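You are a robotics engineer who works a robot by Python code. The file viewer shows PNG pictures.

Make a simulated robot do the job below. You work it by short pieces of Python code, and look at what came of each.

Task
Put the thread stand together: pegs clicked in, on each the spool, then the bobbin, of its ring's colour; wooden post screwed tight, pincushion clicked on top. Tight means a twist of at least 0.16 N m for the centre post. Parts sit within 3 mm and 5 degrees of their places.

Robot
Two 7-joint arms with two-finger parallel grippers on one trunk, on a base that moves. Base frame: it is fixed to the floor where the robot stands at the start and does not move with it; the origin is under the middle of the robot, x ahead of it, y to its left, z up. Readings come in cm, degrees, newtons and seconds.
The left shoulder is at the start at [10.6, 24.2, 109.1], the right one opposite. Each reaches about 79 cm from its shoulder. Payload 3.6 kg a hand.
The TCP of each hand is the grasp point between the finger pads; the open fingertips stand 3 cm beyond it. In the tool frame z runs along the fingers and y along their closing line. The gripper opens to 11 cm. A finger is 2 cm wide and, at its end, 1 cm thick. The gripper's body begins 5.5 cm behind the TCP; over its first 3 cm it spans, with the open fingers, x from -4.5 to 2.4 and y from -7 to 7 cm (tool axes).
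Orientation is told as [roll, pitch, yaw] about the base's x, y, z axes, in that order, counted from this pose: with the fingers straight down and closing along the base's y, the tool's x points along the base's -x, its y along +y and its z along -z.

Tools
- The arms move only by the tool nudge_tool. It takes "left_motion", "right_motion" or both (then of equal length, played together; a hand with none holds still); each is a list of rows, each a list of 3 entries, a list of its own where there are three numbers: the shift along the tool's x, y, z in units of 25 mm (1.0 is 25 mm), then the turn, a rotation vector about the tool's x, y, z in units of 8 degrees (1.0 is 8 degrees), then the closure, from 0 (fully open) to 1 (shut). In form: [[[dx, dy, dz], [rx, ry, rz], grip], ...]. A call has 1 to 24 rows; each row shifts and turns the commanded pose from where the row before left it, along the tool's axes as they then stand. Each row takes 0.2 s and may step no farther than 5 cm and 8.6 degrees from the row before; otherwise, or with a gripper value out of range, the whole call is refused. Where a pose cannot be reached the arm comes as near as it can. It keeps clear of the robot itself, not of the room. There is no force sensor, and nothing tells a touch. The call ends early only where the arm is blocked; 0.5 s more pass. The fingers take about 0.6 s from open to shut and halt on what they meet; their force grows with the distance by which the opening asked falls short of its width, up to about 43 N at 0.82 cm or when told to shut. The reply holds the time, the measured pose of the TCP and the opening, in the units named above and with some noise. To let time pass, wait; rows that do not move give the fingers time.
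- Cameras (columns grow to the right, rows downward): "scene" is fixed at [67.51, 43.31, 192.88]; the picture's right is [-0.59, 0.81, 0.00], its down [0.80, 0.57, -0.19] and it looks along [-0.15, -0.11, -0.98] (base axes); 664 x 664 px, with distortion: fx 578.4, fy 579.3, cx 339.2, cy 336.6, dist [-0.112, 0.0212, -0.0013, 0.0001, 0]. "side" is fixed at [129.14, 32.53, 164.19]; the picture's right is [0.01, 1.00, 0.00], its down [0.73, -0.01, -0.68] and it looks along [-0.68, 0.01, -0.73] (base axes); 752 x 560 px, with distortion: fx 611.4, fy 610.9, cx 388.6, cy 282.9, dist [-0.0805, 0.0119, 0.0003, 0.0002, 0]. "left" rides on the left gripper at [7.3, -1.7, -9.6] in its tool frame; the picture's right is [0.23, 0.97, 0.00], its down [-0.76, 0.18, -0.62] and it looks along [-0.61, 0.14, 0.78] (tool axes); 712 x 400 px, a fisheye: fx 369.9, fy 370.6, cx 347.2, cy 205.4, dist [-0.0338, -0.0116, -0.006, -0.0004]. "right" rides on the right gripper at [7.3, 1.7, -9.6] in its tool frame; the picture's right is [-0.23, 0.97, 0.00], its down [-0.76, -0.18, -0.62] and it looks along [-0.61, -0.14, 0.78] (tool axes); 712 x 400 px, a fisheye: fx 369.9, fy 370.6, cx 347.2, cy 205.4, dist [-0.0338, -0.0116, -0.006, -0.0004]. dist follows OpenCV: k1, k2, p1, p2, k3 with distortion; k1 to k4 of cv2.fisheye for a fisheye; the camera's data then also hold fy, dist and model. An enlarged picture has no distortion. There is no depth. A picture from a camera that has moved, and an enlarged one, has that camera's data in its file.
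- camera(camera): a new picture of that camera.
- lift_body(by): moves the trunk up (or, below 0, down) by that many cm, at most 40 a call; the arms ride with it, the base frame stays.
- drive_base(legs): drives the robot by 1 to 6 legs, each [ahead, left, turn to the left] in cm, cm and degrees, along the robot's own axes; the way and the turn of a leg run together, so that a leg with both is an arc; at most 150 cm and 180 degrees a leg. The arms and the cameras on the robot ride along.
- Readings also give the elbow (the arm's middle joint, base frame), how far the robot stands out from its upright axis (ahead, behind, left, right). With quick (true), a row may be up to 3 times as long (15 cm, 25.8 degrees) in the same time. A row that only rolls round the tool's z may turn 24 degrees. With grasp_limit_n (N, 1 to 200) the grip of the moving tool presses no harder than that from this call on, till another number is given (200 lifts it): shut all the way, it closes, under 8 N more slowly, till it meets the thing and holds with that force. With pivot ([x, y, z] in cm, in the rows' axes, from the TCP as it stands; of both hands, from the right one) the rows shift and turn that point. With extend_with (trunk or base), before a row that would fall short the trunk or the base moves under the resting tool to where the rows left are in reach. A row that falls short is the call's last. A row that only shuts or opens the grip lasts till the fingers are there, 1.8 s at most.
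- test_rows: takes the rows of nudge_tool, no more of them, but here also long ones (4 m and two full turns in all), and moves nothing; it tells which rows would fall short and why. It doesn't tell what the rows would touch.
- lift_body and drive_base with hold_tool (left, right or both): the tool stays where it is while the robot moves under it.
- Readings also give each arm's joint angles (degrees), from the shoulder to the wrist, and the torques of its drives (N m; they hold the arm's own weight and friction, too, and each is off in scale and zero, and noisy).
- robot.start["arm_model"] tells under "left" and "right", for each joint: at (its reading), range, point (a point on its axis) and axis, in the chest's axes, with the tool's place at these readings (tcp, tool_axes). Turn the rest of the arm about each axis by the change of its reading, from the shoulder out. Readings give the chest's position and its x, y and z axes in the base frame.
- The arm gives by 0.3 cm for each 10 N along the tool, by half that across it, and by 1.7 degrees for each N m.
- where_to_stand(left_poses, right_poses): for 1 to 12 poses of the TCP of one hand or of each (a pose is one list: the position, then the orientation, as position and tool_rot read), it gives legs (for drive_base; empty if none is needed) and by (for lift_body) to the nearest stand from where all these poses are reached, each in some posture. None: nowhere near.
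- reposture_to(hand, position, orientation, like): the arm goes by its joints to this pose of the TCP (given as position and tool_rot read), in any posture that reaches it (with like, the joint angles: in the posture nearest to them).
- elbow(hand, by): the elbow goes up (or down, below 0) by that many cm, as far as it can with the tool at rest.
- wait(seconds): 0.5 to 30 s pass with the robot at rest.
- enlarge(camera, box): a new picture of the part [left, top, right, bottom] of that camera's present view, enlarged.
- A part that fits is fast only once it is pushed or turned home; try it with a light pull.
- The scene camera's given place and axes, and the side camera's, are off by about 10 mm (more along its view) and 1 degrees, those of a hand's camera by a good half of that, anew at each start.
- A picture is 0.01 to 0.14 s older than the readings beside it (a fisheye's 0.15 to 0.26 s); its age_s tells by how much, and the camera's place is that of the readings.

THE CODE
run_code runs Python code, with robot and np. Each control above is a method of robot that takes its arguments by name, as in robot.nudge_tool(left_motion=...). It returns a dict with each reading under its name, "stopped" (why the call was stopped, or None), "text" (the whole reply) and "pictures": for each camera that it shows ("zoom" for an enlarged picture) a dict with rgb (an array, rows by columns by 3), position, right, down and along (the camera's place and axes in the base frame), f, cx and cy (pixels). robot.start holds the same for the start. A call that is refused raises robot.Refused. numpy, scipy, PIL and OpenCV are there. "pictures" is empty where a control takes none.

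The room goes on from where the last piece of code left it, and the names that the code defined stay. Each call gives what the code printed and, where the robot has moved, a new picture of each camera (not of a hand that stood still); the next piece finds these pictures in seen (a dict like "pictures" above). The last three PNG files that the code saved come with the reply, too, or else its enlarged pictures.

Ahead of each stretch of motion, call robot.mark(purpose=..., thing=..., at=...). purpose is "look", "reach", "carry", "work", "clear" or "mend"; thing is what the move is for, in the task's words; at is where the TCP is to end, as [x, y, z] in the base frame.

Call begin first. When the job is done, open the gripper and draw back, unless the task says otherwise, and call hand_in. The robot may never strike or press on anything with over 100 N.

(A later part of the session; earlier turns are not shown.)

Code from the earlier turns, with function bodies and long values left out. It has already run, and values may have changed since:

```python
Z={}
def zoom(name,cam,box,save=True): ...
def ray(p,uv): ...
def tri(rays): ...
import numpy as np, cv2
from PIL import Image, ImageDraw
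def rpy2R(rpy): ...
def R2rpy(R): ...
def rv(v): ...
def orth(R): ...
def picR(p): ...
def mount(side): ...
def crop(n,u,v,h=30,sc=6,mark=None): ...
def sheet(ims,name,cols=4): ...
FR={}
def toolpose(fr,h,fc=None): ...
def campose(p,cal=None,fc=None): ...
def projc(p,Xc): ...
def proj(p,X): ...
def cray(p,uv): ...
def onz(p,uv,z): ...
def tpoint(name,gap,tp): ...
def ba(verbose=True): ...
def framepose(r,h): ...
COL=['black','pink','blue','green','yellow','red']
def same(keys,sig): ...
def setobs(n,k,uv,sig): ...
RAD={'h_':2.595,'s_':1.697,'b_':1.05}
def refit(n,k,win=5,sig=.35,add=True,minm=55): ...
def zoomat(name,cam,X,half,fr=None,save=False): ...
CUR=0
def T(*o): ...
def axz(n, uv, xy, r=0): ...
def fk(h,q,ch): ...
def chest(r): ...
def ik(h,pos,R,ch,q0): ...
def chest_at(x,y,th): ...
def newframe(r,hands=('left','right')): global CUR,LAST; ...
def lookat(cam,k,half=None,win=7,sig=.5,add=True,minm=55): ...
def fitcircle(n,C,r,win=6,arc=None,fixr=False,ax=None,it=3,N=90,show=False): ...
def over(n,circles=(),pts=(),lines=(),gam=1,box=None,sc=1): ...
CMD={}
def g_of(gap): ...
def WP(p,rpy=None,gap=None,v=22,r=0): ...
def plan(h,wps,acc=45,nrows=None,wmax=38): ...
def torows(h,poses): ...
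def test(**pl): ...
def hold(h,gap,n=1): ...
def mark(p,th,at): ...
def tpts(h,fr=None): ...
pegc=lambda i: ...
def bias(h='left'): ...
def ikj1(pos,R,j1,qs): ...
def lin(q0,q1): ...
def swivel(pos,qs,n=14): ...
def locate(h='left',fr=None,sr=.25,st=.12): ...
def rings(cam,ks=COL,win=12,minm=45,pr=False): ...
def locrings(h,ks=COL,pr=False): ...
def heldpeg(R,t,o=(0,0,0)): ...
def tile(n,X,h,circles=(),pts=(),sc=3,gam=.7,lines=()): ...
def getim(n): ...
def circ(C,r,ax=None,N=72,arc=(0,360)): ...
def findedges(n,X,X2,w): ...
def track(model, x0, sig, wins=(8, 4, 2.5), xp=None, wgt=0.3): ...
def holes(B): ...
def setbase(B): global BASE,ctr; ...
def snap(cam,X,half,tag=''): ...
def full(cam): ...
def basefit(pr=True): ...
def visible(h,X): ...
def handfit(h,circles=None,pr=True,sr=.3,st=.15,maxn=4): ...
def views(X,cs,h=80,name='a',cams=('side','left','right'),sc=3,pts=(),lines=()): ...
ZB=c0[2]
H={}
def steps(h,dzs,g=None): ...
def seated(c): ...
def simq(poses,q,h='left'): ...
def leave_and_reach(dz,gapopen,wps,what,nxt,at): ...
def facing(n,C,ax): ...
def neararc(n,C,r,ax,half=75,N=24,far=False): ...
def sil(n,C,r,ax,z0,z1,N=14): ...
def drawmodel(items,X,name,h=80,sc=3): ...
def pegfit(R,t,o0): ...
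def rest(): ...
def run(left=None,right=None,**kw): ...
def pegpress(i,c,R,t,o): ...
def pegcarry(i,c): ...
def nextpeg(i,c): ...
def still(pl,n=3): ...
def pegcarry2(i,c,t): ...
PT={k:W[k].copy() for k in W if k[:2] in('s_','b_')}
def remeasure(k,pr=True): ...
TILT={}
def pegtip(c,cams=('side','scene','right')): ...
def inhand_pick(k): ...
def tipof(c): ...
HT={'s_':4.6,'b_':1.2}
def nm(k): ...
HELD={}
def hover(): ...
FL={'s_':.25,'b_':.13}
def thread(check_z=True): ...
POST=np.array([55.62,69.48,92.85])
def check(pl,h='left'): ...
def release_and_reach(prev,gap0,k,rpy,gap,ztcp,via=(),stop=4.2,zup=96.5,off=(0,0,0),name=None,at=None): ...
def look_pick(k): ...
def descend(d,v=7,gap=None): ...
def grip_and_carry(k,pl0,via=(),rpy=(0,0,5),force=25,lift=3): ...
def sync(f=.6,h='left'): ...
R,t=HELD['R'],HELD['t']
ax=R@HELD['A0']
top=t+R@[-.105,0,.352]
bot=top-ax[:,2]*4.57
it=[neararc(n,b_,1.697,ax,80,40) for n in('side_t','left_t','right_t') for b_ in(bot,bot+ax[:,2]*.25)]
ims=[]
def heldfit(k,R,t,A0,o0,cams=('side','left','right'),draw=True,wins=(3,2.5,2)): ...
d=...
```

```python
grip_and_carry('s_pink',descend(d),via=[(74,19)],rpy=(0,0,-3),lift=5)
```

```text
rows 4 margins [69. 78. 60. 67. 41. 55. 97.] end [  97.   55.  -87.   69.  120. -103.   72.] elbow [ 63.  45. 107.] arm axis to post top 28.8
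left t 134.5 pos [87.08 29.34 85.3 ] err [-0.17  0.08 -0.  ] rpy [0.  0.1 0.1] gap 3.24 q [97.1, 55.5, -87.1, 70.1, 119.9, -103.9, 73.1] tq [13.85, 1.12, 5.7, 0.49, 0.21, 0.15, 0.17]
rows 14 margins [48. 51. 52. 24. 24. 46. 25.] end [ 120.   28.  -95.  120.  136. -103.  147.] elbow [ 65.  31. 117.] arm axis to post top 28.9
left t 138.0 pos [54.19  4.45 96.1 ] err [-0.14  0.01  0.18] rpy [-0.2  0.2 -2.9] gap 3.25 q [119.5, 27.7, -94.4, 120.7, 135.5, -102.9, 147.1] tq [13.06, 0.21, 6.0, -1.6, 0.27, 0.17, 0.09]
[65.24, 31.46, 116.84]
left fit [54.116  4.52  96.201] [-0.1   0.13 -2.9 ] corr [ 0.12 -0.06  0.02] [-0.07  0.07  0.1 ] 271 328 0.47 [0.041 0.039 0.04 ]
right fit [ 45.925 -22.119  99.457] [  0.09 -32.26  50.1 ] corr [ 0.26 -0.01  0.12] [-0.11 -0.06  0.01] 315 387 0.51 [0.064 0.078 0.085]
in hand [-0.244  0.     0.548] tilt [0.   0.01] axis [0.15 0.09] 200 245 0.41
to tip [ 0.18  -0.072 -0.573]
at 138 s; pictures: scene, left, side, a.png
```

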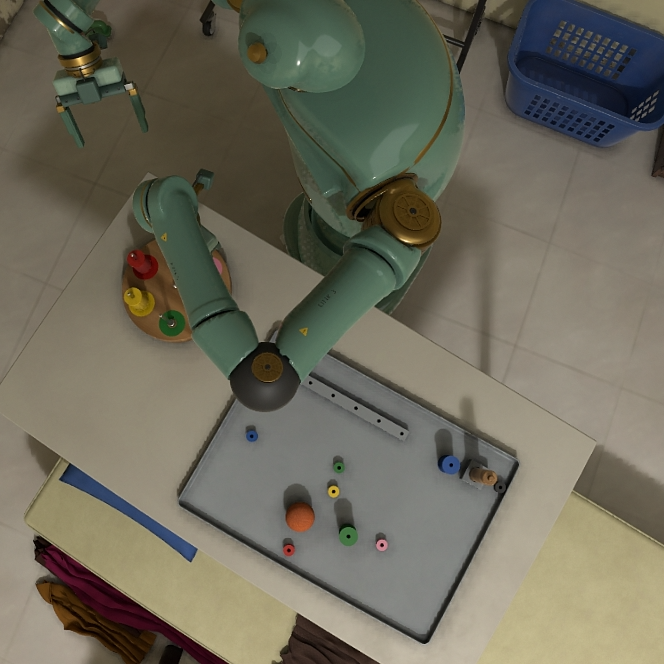

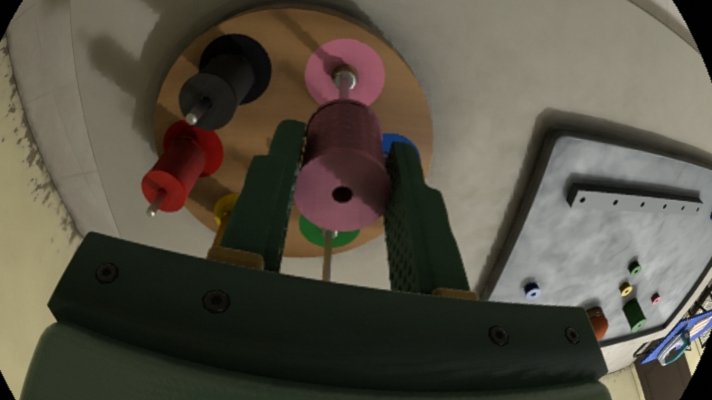

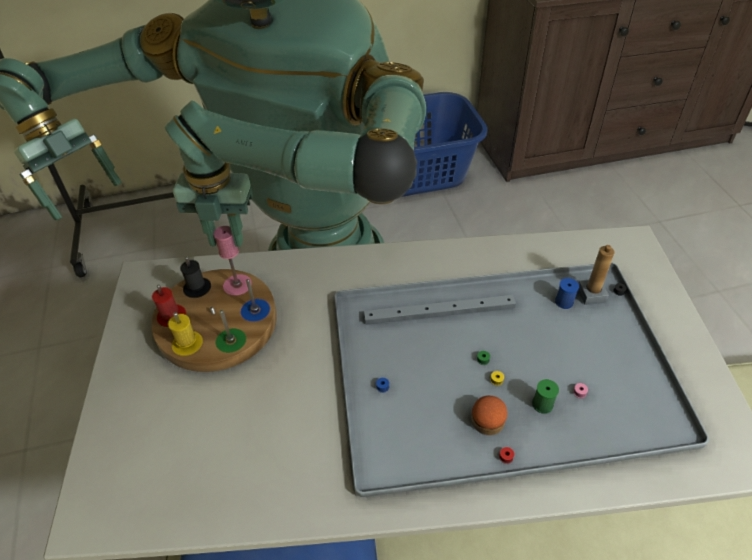

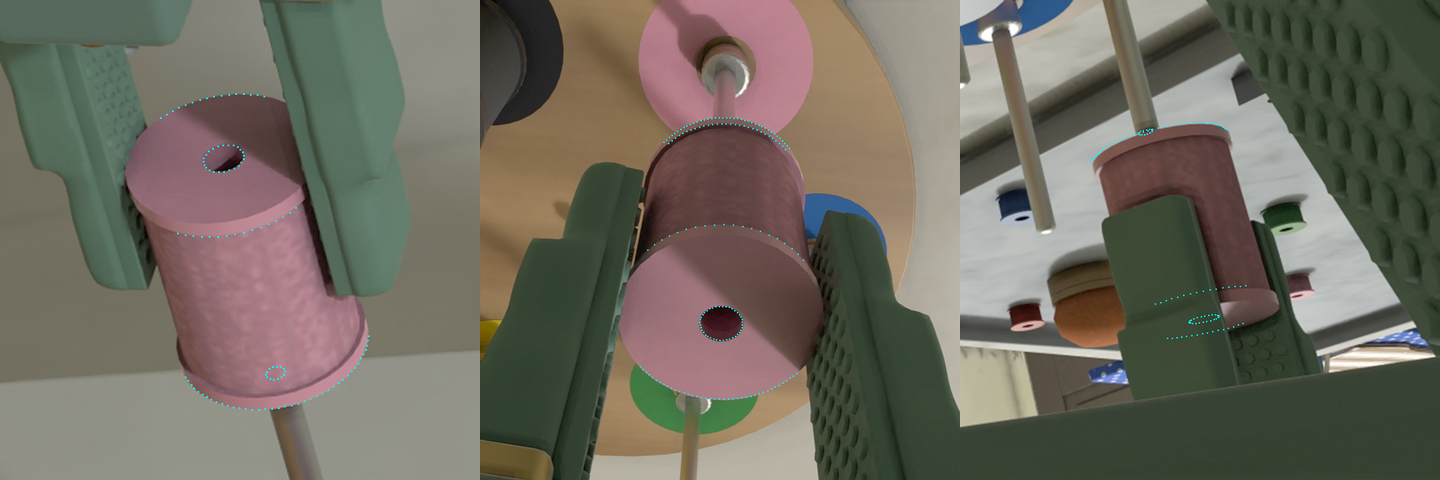

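```python
if thread():
    release_and_reach('pink spool',4.8,'s_green',[0,0,-10],6.0,85.2,via=[(66,30,96.5)])
    d=look_pick('s_green')
```

```text
engaged: err [-0.1   0.02  0.09] before 0.29 [13.05, -0.37, 5.9, -1.37, 0.17, 0.18, 0.12]
left t 140.7 pos [54.26  4.48 88.73] err [-0.13  0.12  0.26] rpy [-0.3  0.2 -3. ] gap 3.25 q [109.1, 27.5, -98.1, 121.7, 121.4, -99.1, 147.2] tq [12.58, 0.44, 6.13, 0.06, 0.1, 0.13, 0.15]
rows 18 margins [50. 50. 46. 13. 24. 40. 25.] end [ 114.   92. -101.   79.  124. -108.   38.] elbow [ 50.  60. 109.] arm axis to post top 18.3
left t 146.0 pos [78.55 56.49 89.4 ] err [-0.16  0.18  0.  ] rpy [-0.3 -0.  -9.8] gap 5.97 q [107.8, 92.4, -94.9, 79.8, 124.7, -107.9, 37.9] tq [5.39, -2.39, 6.35, 0.16, 0.17, 0.18, 0.16]
[49.88, 60.51, 108.9]
base moved [0.001 0.001] -0.0 {'n': 710, 'of': 724, 'rms': 0.21, 'sd': array([0.004, 0.004, 0.001])}
s_green needed shift [ 0.1  -0.23  0.  ] 58 80 0.35
at 146 s; pictures: scene, left, side, a.png
```

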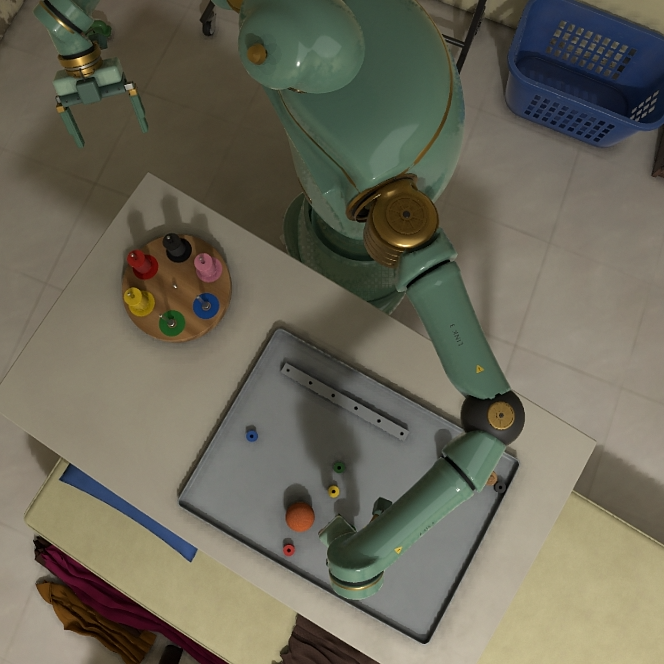

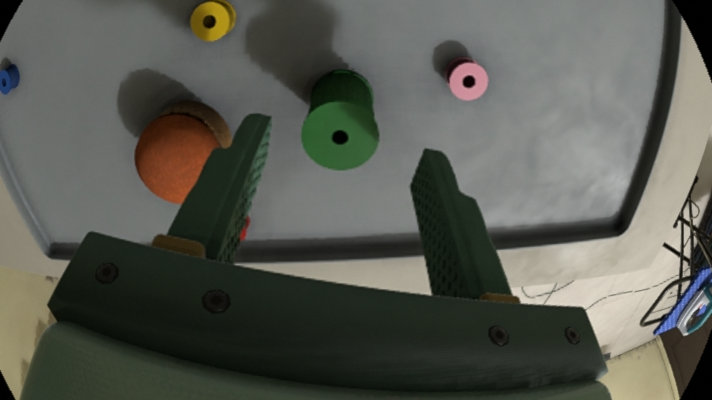

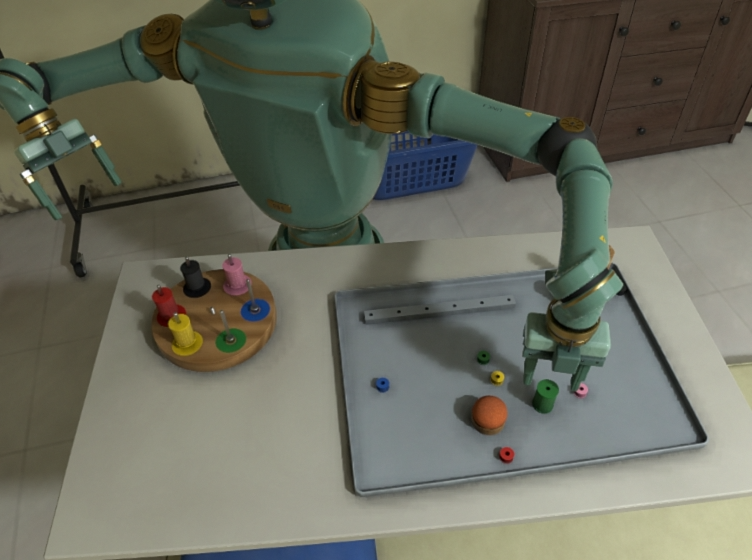

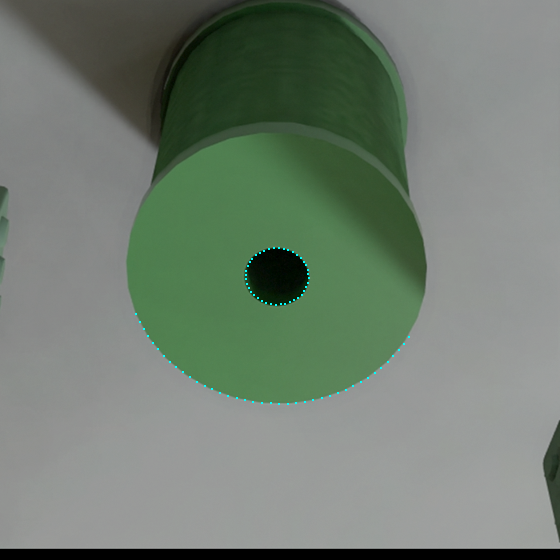

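```python
sync(.6)
grip_and_carry('s_green',descend(d),via=[(74,38)],rpy=(0,0,7),lift=7)
```

```text
rows 4 margins [ 63.  55.  48.  64.  40.  59. 135.] end [104.  91. -99.  79. 121. -97.  33.] elbow [ 50.  60. 109.] arm axis to post top 17.3
left t 148.7 pos [78.79 56.12 85.13] err [ 0.07 -0.06 -0.07] rpy [ 0.1 -0.2 -9.8] gap 3.23 q [102.9, 91.4, -98.2, 79.4, 121.1, -97.0, 33.4] tq [6.14, -0.83, 6.14, -0.6, 0.22, 0.07, 0.12]
rows 17 margins [54. 55. 50. 31. 23. 36. 36.] end [ 114.   33.  -93.  100.  135. -111.  136.] elbow [ 66.  34. 114.] arm axis to post top 17.6
left t 152.8 pos [67.4   5.17 95.82] err [ 0.03 -0.21  0.05] rpy [-0.1 -0.   6.6] gap 3.23 q [115.1, 33.3, -94.1, 100.3, 134.8, -109.7, 134.7] tq [15.42, -0.81, 6.76, -1.19, 0.23, 0.18, 0.12]
[65.57, 34.16, 114.51]
left fit [67.263  5.174 95.836] [-0.08  0.05  6.57] corr [ 0.03  0.08 -0.08] [-0.14  0.    0.02] 180 201 0.48 [0.05  0.049 0.028]
right fit [ 45.948 -22.063  99.424] [ -0.07 -32.21  50.06] corr [ 0.13 -0.08 -0.  ] [-0.08 -0.01 -0.03] 357 462 0.49 [0.038 0.031 0.037]
in hand [0.064 0.001 0.19 ] tilt [0.02 0.09] axis [0.13 0.12] 208 279 0.37
to tip [ 0.073  0.206 -0.566]
at 153 s; pictures: scene, left, side, a.png
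```

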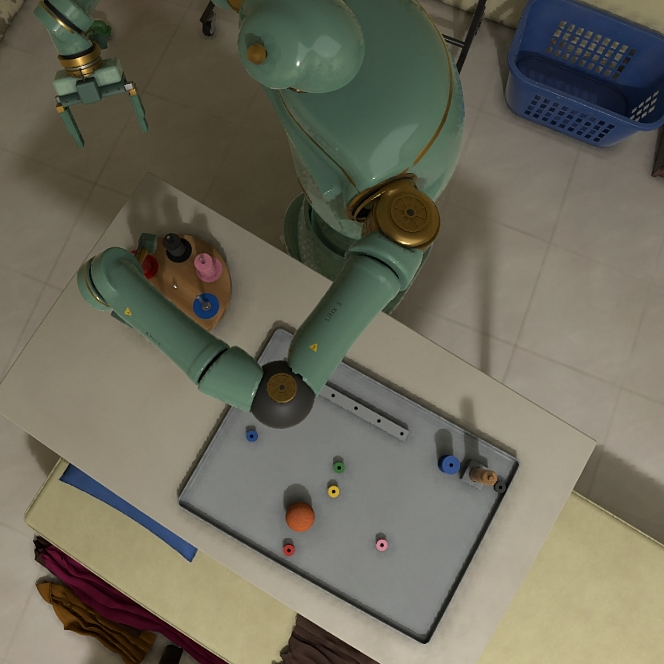

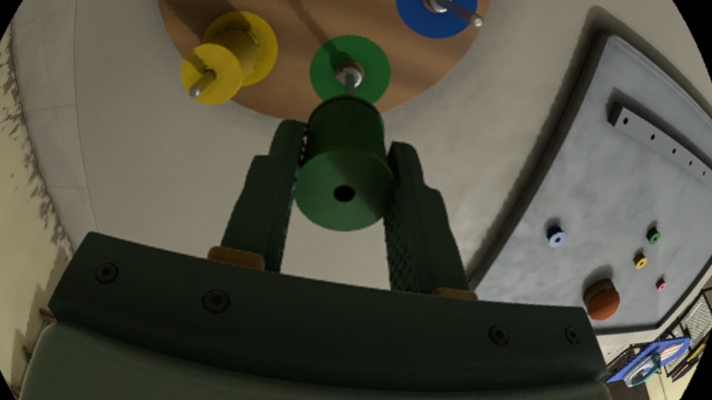

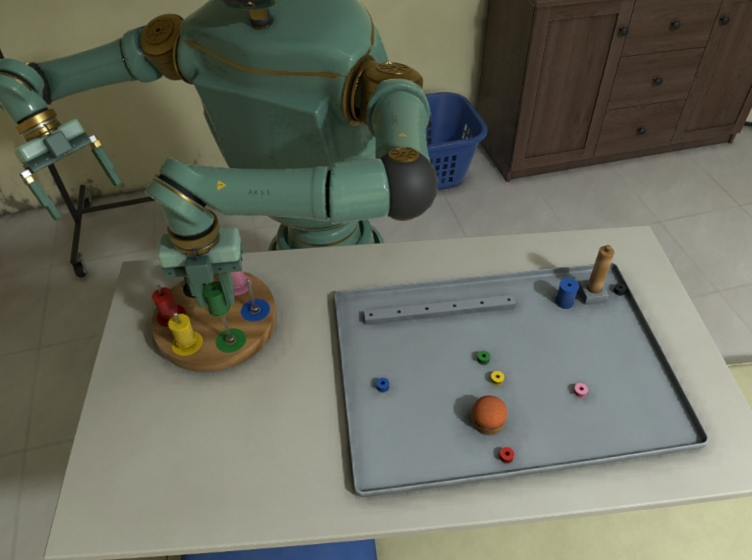

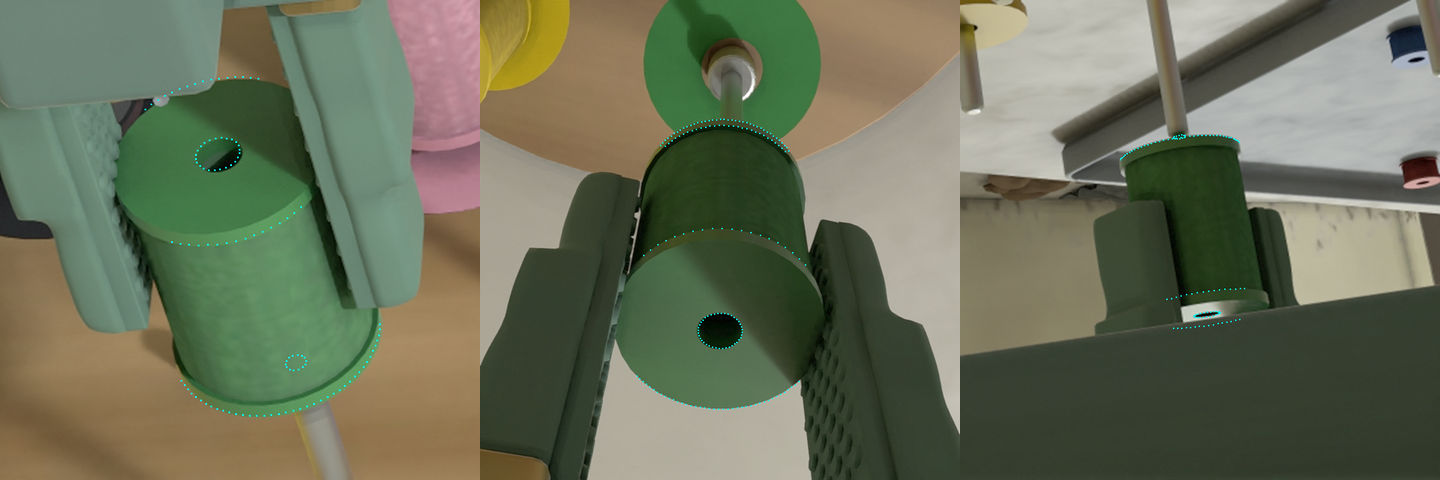

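```python
if thread():
    release_and_reach('green spool',4.8,'s_blue',[0,0,-50],5.6,85.6,via=[(65,32,96.5,[0,0,-18])])
    d=look_pick('s_blue')
```

```text
engaged: err [-0.06 -0.19 -0.04] before 0.07 [15.26, -0.6, 6.95, -0.86, 0.21, 0.26, 0.05]
left t 155.5 pos [67.38  5.35 88.3 ] err [ 0.02 -0.23 -0.02] rpy [-0.   0.1  7. ] gap 3.23 q [105.3, 33.9, -94.5, 101.3, 123.1, -104.0, 133.0] tq [15.32, -0.32, 6.82, -0.62, -0.16, 0.11, 0.16]
rows 19 margins [30. 12. 49. 12. 17.  8. 37.] end [ 140.  135.  -98.  112.  140. -156.   18.] elbow [31. 61. 97.] arm axis to post top 14.7
left t 160.8 pos [57.14 64.02 89.72] err [-0.1  -0.04 -0.08] rpy [  0.    0.  -49.8] gap 5.53 q [126.4, 134.0, -94.6, 112.2, 130.4, -135.3, 4.0] tq [-4.33, -5.8, 5.92, 1.68, 0.06, 0.2, 0.17]
[29.24, 62.46, 100.85]
base moved [-0. -0.] -0.0 {'n': 684, 'of': 699, 'rms': 0.21, 'sd': array([0.004, 0.004, 0.001])}
s_blue needed shift [-0.08  0.14  0.  ] 60 78 0.46
at 161 s; pictures: scene, left, side, a.png
```

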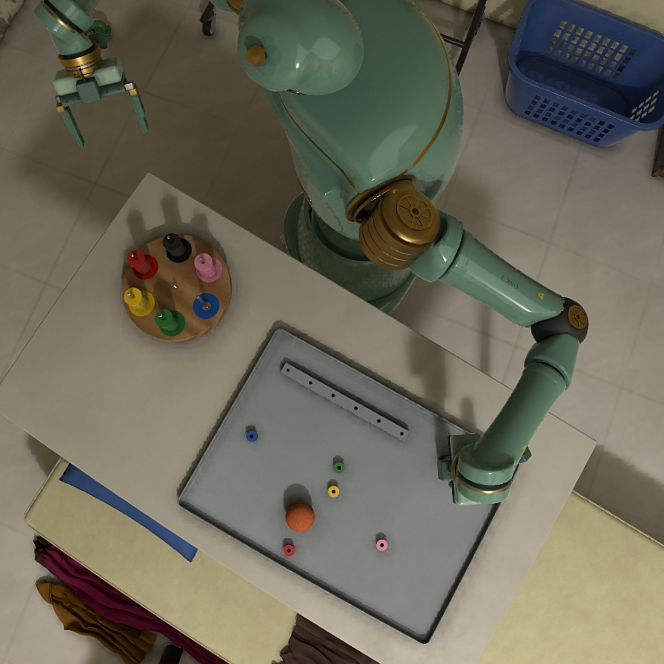

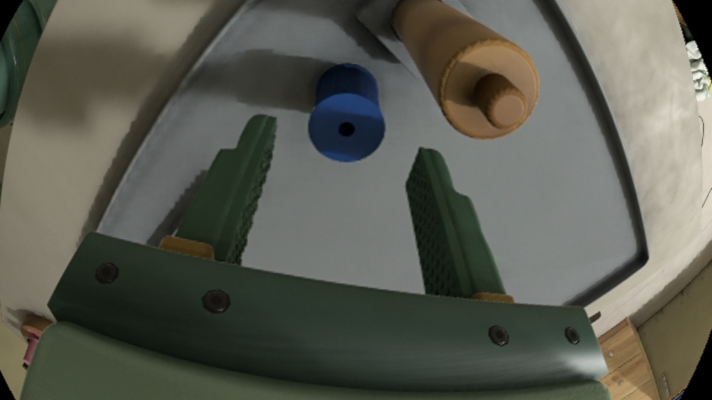

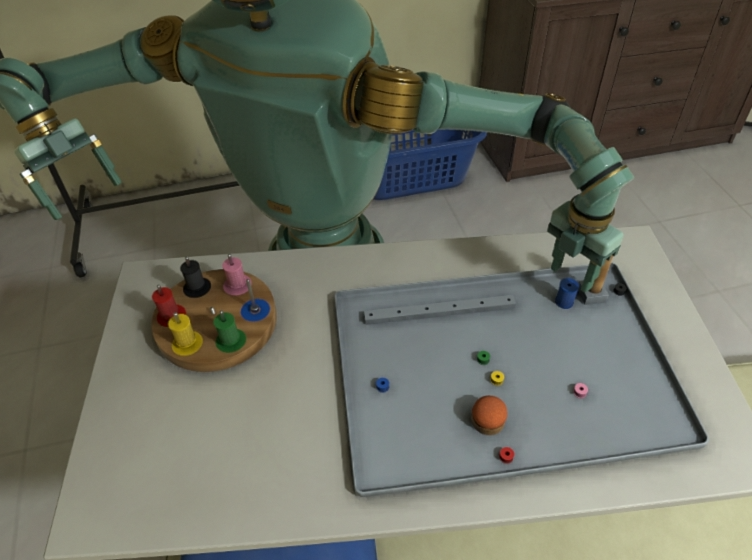

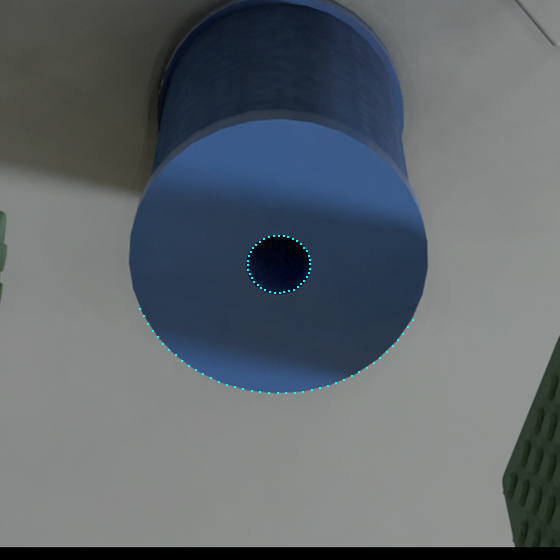

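```python
R,t=toolpose(CUR,'left');print('post in tool',R.T@(POST-t))
n=snap('left',POST-[0,0,.8],75,'p')
def pm(x):
    C=np.r_[x[:2],x[2]];return [neararc(n,C,x[3],np.eye(3),100,50,far=True),neararc(n,C+[0,0,x[4]],x[5],np.eye(3),80,30,far=True)]+sil(n,C,x[3],np.eye(3),-6,-.6,20)
x,info=track(pm,[55.62,69.5,91.6,1.25,1.1,.46],[.2,.2,.1,.05,.2,.05],wins=(25,12,6,3));print(x.round(3),info)
drawmodel(pm(x),POST-[0,0,.8],'b',h=350,sc=1)
```

```text
post in tool [ 5.15512087  2.36704498 -3.12351746]
[55.521 69.568 91.627  1.304  1.148  0.46 ] {'n': 76, 'of': 98, 'rms': 0.37, 'sd': array([0.05 , 0.012, 0.091, 0.015, 0.025, 0.011])}
at 161 s; pictures: b.png
```

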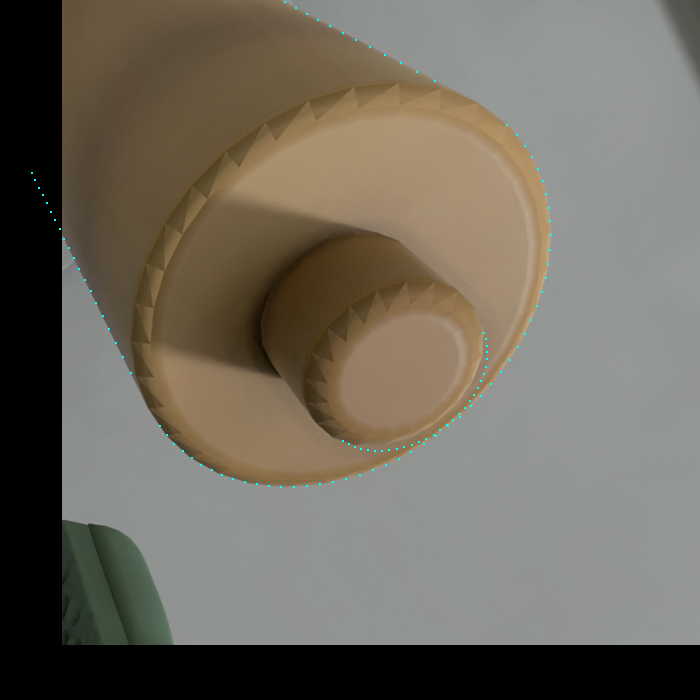

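```python
grip_and_carry('s_blue',descend(d*.8,v=5),via=[(61,52,95,[0,0,-42]),(65,32)],rpy=(0,0,3),lift=4)
```

```text
rows 5 margins [ 36.  10.  44.  32.  35.  29. 169.] end [ 134.  137. -103.  111.  122. -133.   -0.] elbow [29. 62. 98.] arm axis to post top 12.1
left t 163.3 pos [57.24 64.04 85.49] err [ 0.07 -0.13 -0.11] rpy [ -0.    0.1 -49.8] gap 3.22 q [133.9, 136.8, -102.9, 111.3, 121.6, -133.0, -0.2] tq [-4.23, -7.55, 6.49, 1.84, 0.19, 0.08, 0.16]
rows 18 margins [38. 11. 46. 13. 15. 28. 24.] end [ 111.   39.  -86.  118.  138. -117.  148.] elbow [ 66.  37. 112.] arm axis to post top 13.1
left t 167.6 pos [60.67  8.38 96.11] err [ 0.13 -0.21 -0.01] rpy [ 0.2 -0.1  2.9] gap 3.21 q [111.9, 38.2, -87.2, 117.9, 137.3, -115.3, 147.3] tq [13.79, -0.49, 6.27, -1.03, 0.29, 0.21, 0.13]
[65.69, 37.07, 113.03]
left fit [60.528  8.348 96.251] [ 0.29 -0.04  2.9 ] corr [0.11 0.1  0.01] [-0.14 -0.03  0.14] 369 420 0.47 [0.02  0.024 0.02 ]
right fit [ 45.955 -22.052  99.441] [ -0.08 -32.18  50.08] corr [ 0.11 -0.07  0.02] [-0.09  0.   -0.01] 334 444 0.49 [0.035 0.032 0.037]
in hand [-0.122  0.001  0.619] tilt [-0.   -0.03] axis [-0.05 -0.29] 218 251 0.47
to tip [-0.13   0.206 -0.552]
at 168 s; pictures: scene, left, side, a.png
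```

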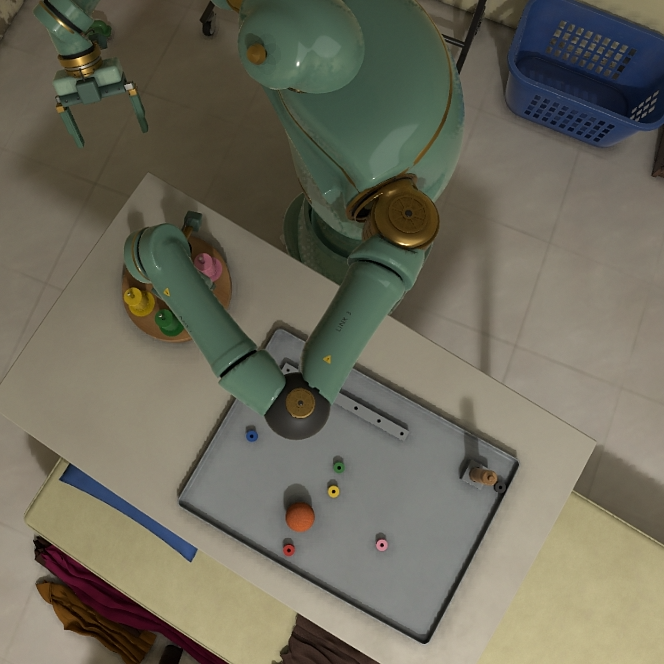

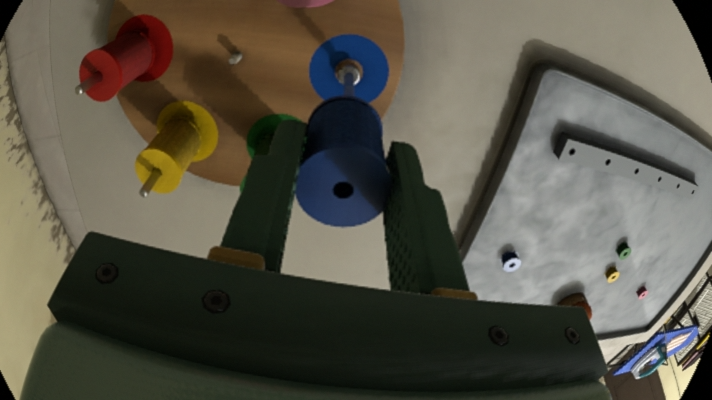

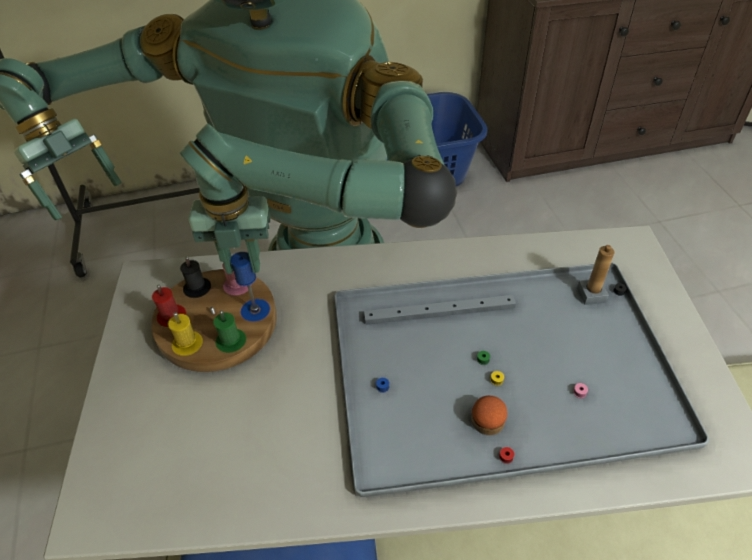

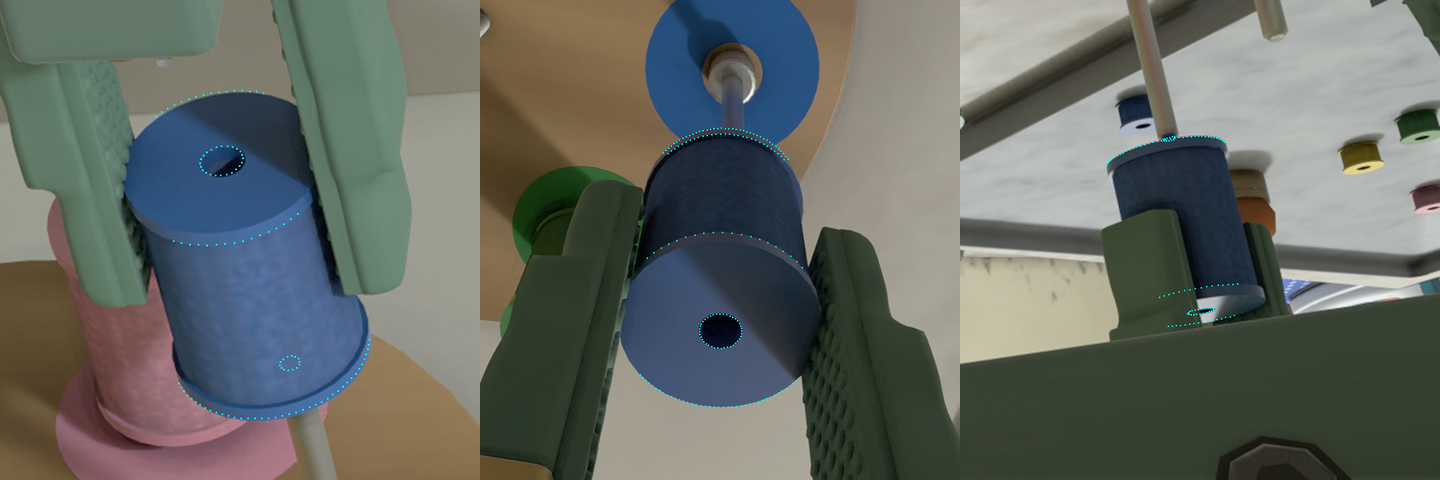

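```python
def look_pick(k):
    R,t=toolpose(CUR,'left');r0=RAD[k[:2]];n=snap('left',PT[k],max(45,370*r0*1.8/np.linalg.norm(campose(Z[full('left')])[1]-PT[k])))
    def m0(x):C=np.r_[x,PT[k][2]];return [(n,*circ(C,.353,N=40)),neararc(n,C,r0,np.eye(3),70,40,far=True)]
    x,info=track(m0,PT[k][:2],[.3,.3],wins=(25,12,6,3))
    def model(C):return [(n,*circ(C,.353,N=40)),neararc(n,C,r0,np.eye(3),100,60,far=True),neararc(n,C-[0,0,FL[k[:2]]],r0,np.eye(3),50,20)]
    C,info=track(model,np.r_[x,PT[k][2]],[.2,.2,.12],wins=(5,3,2.5))
    d=np.r_[C[:2]-t[:2]+(HELD['tg']-PT[k])[:2],0];ez=(t[2]-(C[2]-PT[k][2]))-CMD['left'][1][2]
    print(k,'needed shift',d.round(2),'z err seen',round(ez,2),'read',round(t[2]-CMD['left'][1][2],2),info['n'],info['of'],info['rms'],info['sd']);drawmodel(model(C),PT[k],'a',h=350,sc=.7);HELD['ez']=ez;return d
_rr=release_and_reach
if thread():
    sync(.5)
    release_and_reach('blue spool',4.8,'b_blue',[0,0,3],4.2,83.5,stop=2.4)
    d=look_pick('b_blue')
    handfit('right')
    def topfit(c,z,r0,cams=('side','scene','right')):
        ns=[snap(cam,H[c]+[0,0,z],{'side':25,'scene':25,'right':35}[cam]) for cam in cams]
        def model(C):return [neararc(n,C,r0,np.eye(3),85,50,far=True) for n in ns]+[neararc(n,C,.353,np.eye(3),60,12) for n in ns]
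        C,info=track(model,H[c]+[0,0,z],[.15,.15,.2],wins=(8,4,2.5));print(c,(C-H[c]).round(3),info['n'],info['of']);return C
    for c in COL:topfit(c,5.42,1.697)
```

```text
engaged: err [-0.04 -0.1   0.05] before 0.13 [13.15, -0.13, 6.17, -0.33, 0.22, 0.14, 0.13]
left t 170.3 pos [60.51  8.66 88.78] err [ 0.11 -0.13  0.09] rpy [ 0.1 -0.1  3. ] gap 3.21 q [101.5, 39.0, -89.6, 119.6, 123.1, -109.6, 144.8] tq [13.14, -0.44, 5.51, 0.01, 0.28, -0.15, 0.21]
rows 13 margins [57. 62. 58. 24. 26. 44. 26.] end [  92.   74.  -83.  106.  118. -105.   94.] elbow [ 58.  54. 107.] arm axis to post top 21.1
left t 173.9 pos [74.91 31.01 85.96] err [-0.16  0.07  0.06] rpy [0.1 0.1 2.8] gap 4.25 q [90.9, 73.8, -81.7, 107.1, 118.6, -105.4, 95.1] tq [10.02, 2.19, 7.05, 0.64, 0.2, 0.17, 0.17]
[57.51, 54.04, 106.65]
base moved [-0.    -0.001] 0.0 {'n': 645, 'of': 661, 'rms': 0.22, 'sd': array([0.004, 0.005, 0.001])}
b_blue needed shift [ 0.12 -0.01  0.  ] z err seen 0.1 read 0.06 80 86 0.28 [0.011 0.004 0.02 ]
right fit [ 45.961 -22.034  99.432] [ -0.08 -32.17  50.05] corr [ 0.1  -0.05 -0.01] [-0.06  0.   -0.04] 327 419 0.48 [0.037 0.033 0.037]
black [0.08  0.023 5.487] 136 174
pink [0.136 0.094 5.488] 147 170
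blue [0.064 0.087 5.489] 140 165
green [ 0.17  -0.     5.492] 144 167
yellow [-0.058  0.018  5.488] 137 163
red [ 0.04  -0.117  5.507] 134 174
at 174 s; pictures: scene, left, side, a.png
```

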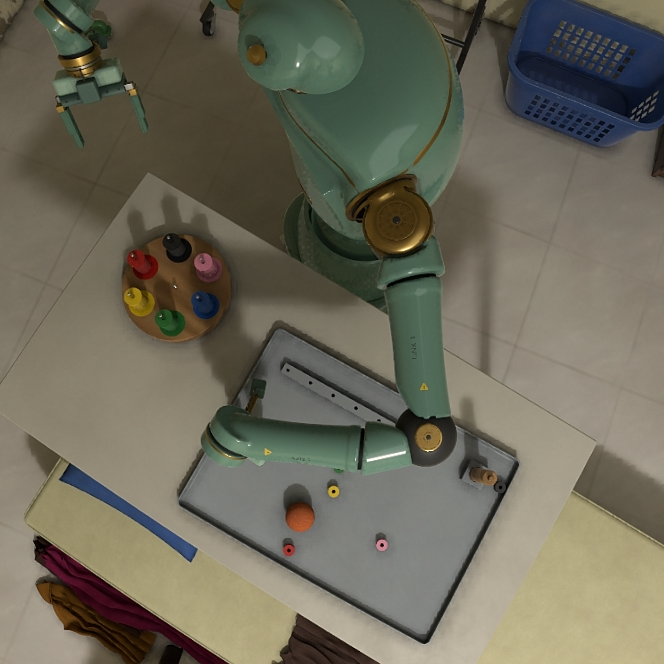

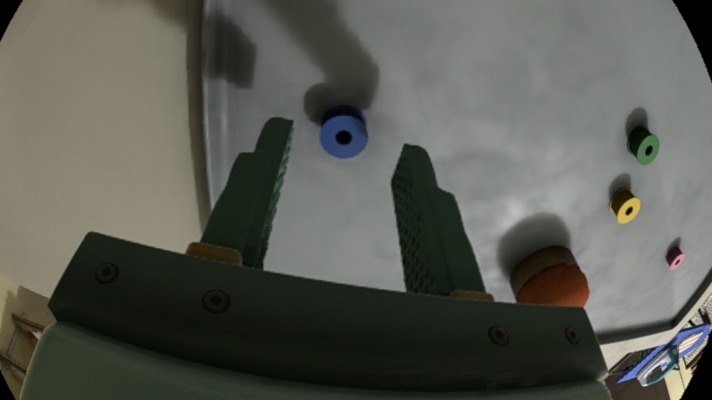

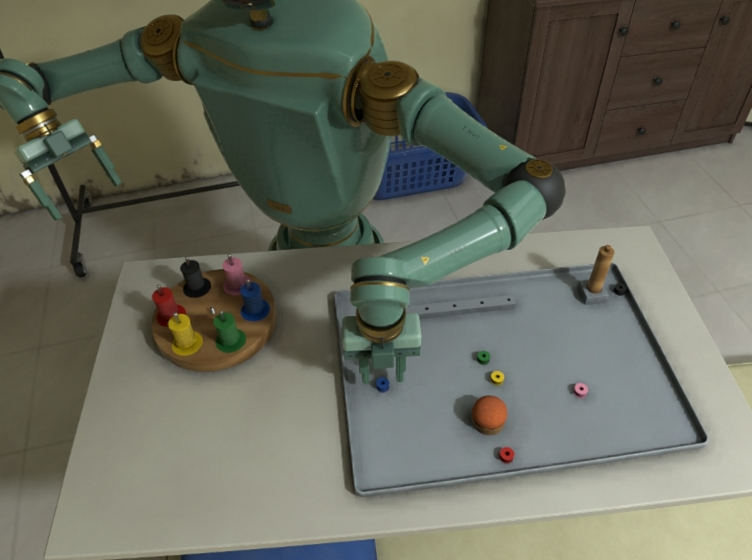

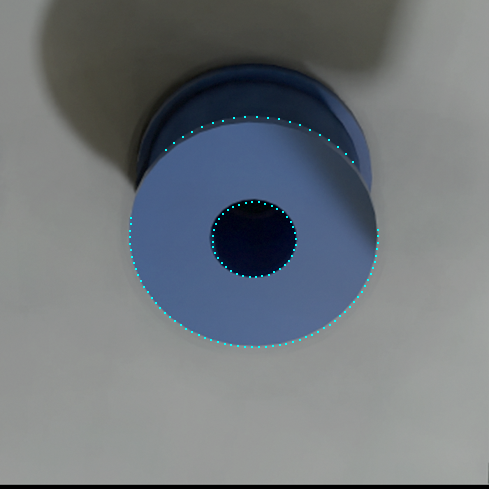

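```python
def pegtip(c,cams=('side','scene','right'),pr=True):
    ns=[snap(cam,H[c]+[0,0,7],{'side':20,'scene':20,'right':30}[cam]) for cam in cams]
    def model(x):
        a=np.array([x[0],x[1],7.75]);ax=rv(np.cross([0,0,1],a/np.linalg.norm(a)));it=[]
        for n in ns:
            it+=sil(n,H[c],.293,ax,6.2,7.5,20)
            if n=='scene_t':it.append(neararc(n,H[c]+ax@[0,0,7.6],.293,ax,80,16,far=True))
        return it
    x,info=track(model,TILT[c][:2],[.1,.1],wins=(6,3,2.5))
    if pr:print(c,x.round(3),(x-TILT[c][:2]).round(3),info['n'],info['of'],info['sd'])
    TILT[c]=np.r_[x,0]
for c in COL:pegtip(c)
def descend(d,v=7,gap=None):
    R,p=CMD['left'];tg=np.r_[p[:2]+d[:2],HELD['tg'][2]-np.clip(HELD.get('ez',0),-.15,.15)*.7]
    pl=plan('left',[WP(np.r_[tg[:2],p[2]-.6],v=v),WP(tg,None,gap,v=v)]);mg,dm=check(pl);assert dm>7.5
    return pl
def thread():
    k=HELD['k'];c=k[2:];d=tipof(c)-HELD['bot'];assert np.hypot(*d[:2])<.4
    p=CMD['left'][1]+[d[0],d[1],0];e0=HELD['t'][2]-CMD['left'][1][2]
    zs=ZB+5.49;drop=HELD['bot'][2]-zs;tl=np.r_[TILT[c][:2],0]/7.75
    r=run(plan('left',[WP(p+[0,0,min(d[2]+.3,-.1)],v=1.5),WP(p+[0,0,d[2]-.8],v=2.5)]),quiet=True)
    e=FR[CUR]['left'][1]-CMD['left'][1];print('engaged: err',e.round(2),'before',round(e0,2),r['left_joint torques'])
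    if e[2]-e0>.3:print('BLOCKED');return False
    fin=p-tl*(drop+d[2])+[0,0,-drop+.08]
    r=run(plan('left',[WP(fin,v=3.5)]))
    return True
grip_and_carry('b_blue',descend(d,v=5),via=[(69,20)],rpy=(0,0,3),force=15,lift=4)
```

```text
black [ 0.001 -0.034] [ 0.042 -0.06 ] 90 133 [0.006 0.007]
pink [0.112 0.04 ] [-0.016  0.034] 83 120 [0.006 0.006]
blue [0.009 0.015] [-0.006  0.007] 88 130 [0.006 0.007]
green [ 0.13  -0.033] [ 0.033 -0.031] 86 127 [0.005 0.006]
yellow [-0.044 -0.009] [ 0.028 -0.048] 111 134 [0.005 0.006]
red [-0.005 -0.055] [-0.016 -0.053] 60 64 [0.006 0.012]
rows 3 margins [80. 74. 65. 37. 47. 60. 78.] end [  88.   73.  -82.  106.  114. -101.   93.] elbow [ 58.  54. 106.] arm axis to post top 20.6
left t 176.8 pos [75.14 30.87 83.36] err [-0.05 -0.07 -0.06] rpy [0.  0.1 2.8] gap 1.97 q [87.5, 73.0, -82.1, 105.7, 114.4, -100.7, 92.6] tq [10.29, 1.97, 6.33, 0.57, 0.11, 0.18, 0.12]
rows 11 margins [59. 62. 60. 25. 26. 44. 25.] end [ 109.   39.  -87.  119.  133. -114.  147.] elbow [ 66.  37. 111.] arm axis to post top 20.7
left t 179.7 pos [60.62  8.63 94.06] err [0.04 0.03 0.04] rpy [0.  0.1 2.8] gap 1.97 q [109.6, 39.1, -88.3, 119.0, 133.4, -113.0, 146.0] tq [12.81, -0.31, 6.52, -0.43, 0.19, 0.17, 0.11]
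[65.38, 37.3, 111.65]
left fit [60.602  8.643 94.082] [0.12 0.14 2.84] corr [0.11 0.05 0.01] [-0.02  0.02  0.02] 343 386 0.47 [0.017 0.02  0.022]
right fit [ 45.962 -22.043  99.426] [ -0.07 -32.19  50.05] corr [ 0.12 -0.07 -0.  ] [-0.07  0.01 -0.03] 326 423 0.49 [0.036 0.035 0.037]
in hand [0.005 0.005 1.884] tilt [0.   0.01] axis [ 0.16 -0.11] 193 242 0.5
to tip [-0.07  -0.061 -0.487]
at 180 s; pictures: scene, left, side, a.png
```

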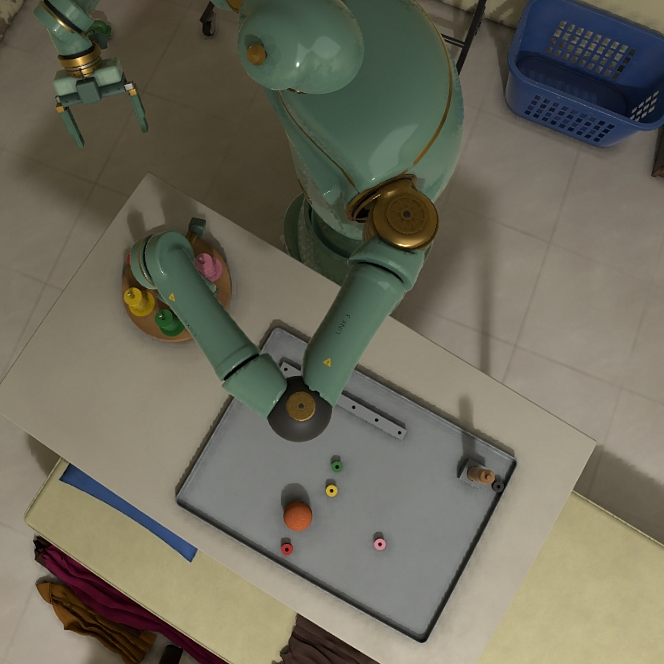

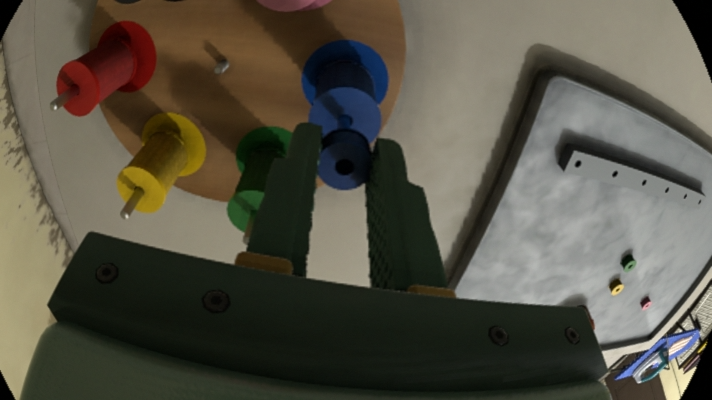

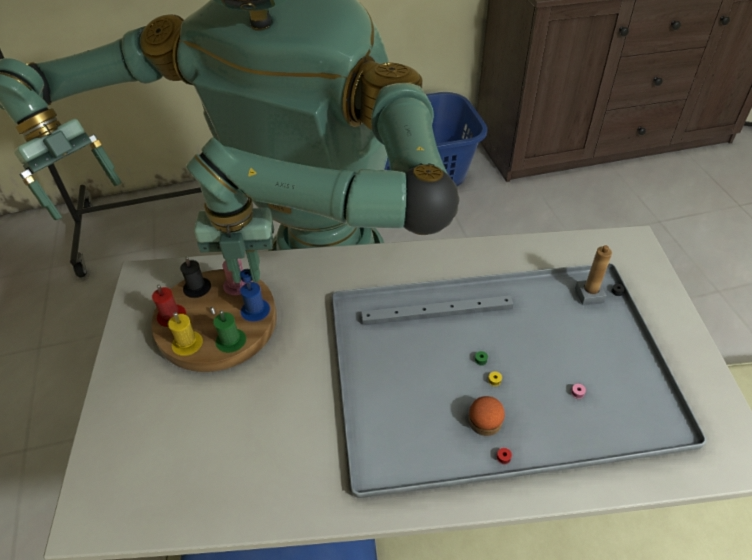

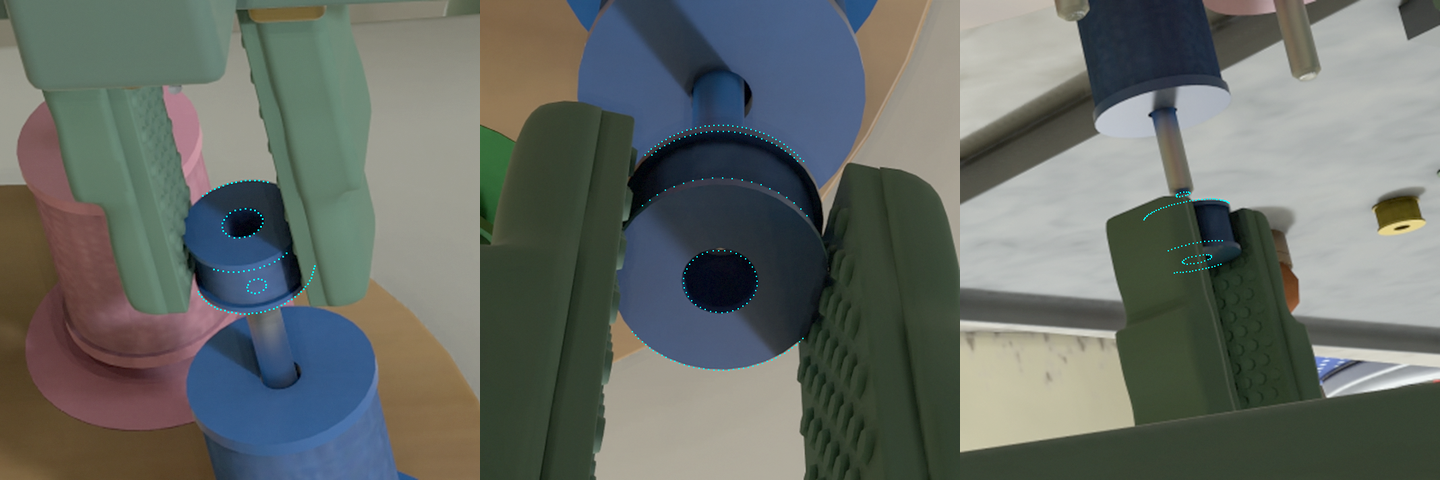

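```python
old={k:PT[k].copy() for k in PT}
for k in ['b_green','b_yellow','b_pink','b_red','b_black']:
    PT[k]=PT[k]+[0.05,-.4,0];remeasure(k);remeasure(k,pr=False);print('   moved',(PT[k]-old[k]).round(2))
POST=POST+PT['b_black']-old['b_black']
if thread():
    release_and_reach('blue bobbin',3.3,'b_green',[0,0,-25],4.2,83.72,stop=2.3,via=[(66,30,96)],zup=96)
    d=look_pick('b_green')
```

```text
b_green [0.05 0.  ] 184 186 0.45
   moved [ 0.1 -0.4  0. ]
b_yellow [0.05 0.01] 188 191 0.37
   moved [ 0.1  -0.39  0.  ]
b_pink [0.05 0.01] 187 192 0.36
   moved [ 0.1  -0.39  0.  ]
b_red [0.05 0.01] 184 191 0.43
   moved [ 0.1  -0.39  0.  ]
b_black [0.05 0.  ] 178 186 0.47
   moved [ 0.1 -0.4  0. ]
engaged: err [ 0.12  0.08 -0.01] before 0.06 [13.51, -1.09, 6.54, -0.61, 0.16, 0.23, 0.14]
left t 181.7 pos [60.65  8.6  91.29] err [ 0.15  0.07 -0.06] rpy [0.  0.1 2.8] gap 1.97 q [104.2, 38.9, -87.9, 119.3, 128.0, -112.2, 145.8] tq [13.78, -1.09, 5.91, 0.28, 0.18, 0.13, 0.16]
rows 16 margins [59. 45. 49. 16. 24. 42. 25.] end [ 105.  101.  -98.  112.  118. -100.   43.] elbow [ 45.  62. 109.] arm axis to post top 17.7
left t 186.1 pos [69.95 47.45 86.01] err [-0.07  0.05 -0.01] rpy [  0.1  -0.1 -25.3] gap 4.21 q [100.6, 101.9, -94.1, 112.8, 118.2, -99.4, 42.3] tq [3.46, 0.62, 6.74, 0.36, 0.23, 0.1, 0.23]
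[45.19, 62.5, 108.78]
base moved [0. 0.] -0.0 {'n': 646, 'of': 663, 'rms': 0.23, 'sd': array([0.004, 0.005, 0.001])}
b_green needed shift [ 0.14 -0.17  0.  ] z err seen 0.11 read -0.01 80 83 0.29 [0.011 0.004 0.021]
at 186 s; pictures: scene, left, side, a.png
```

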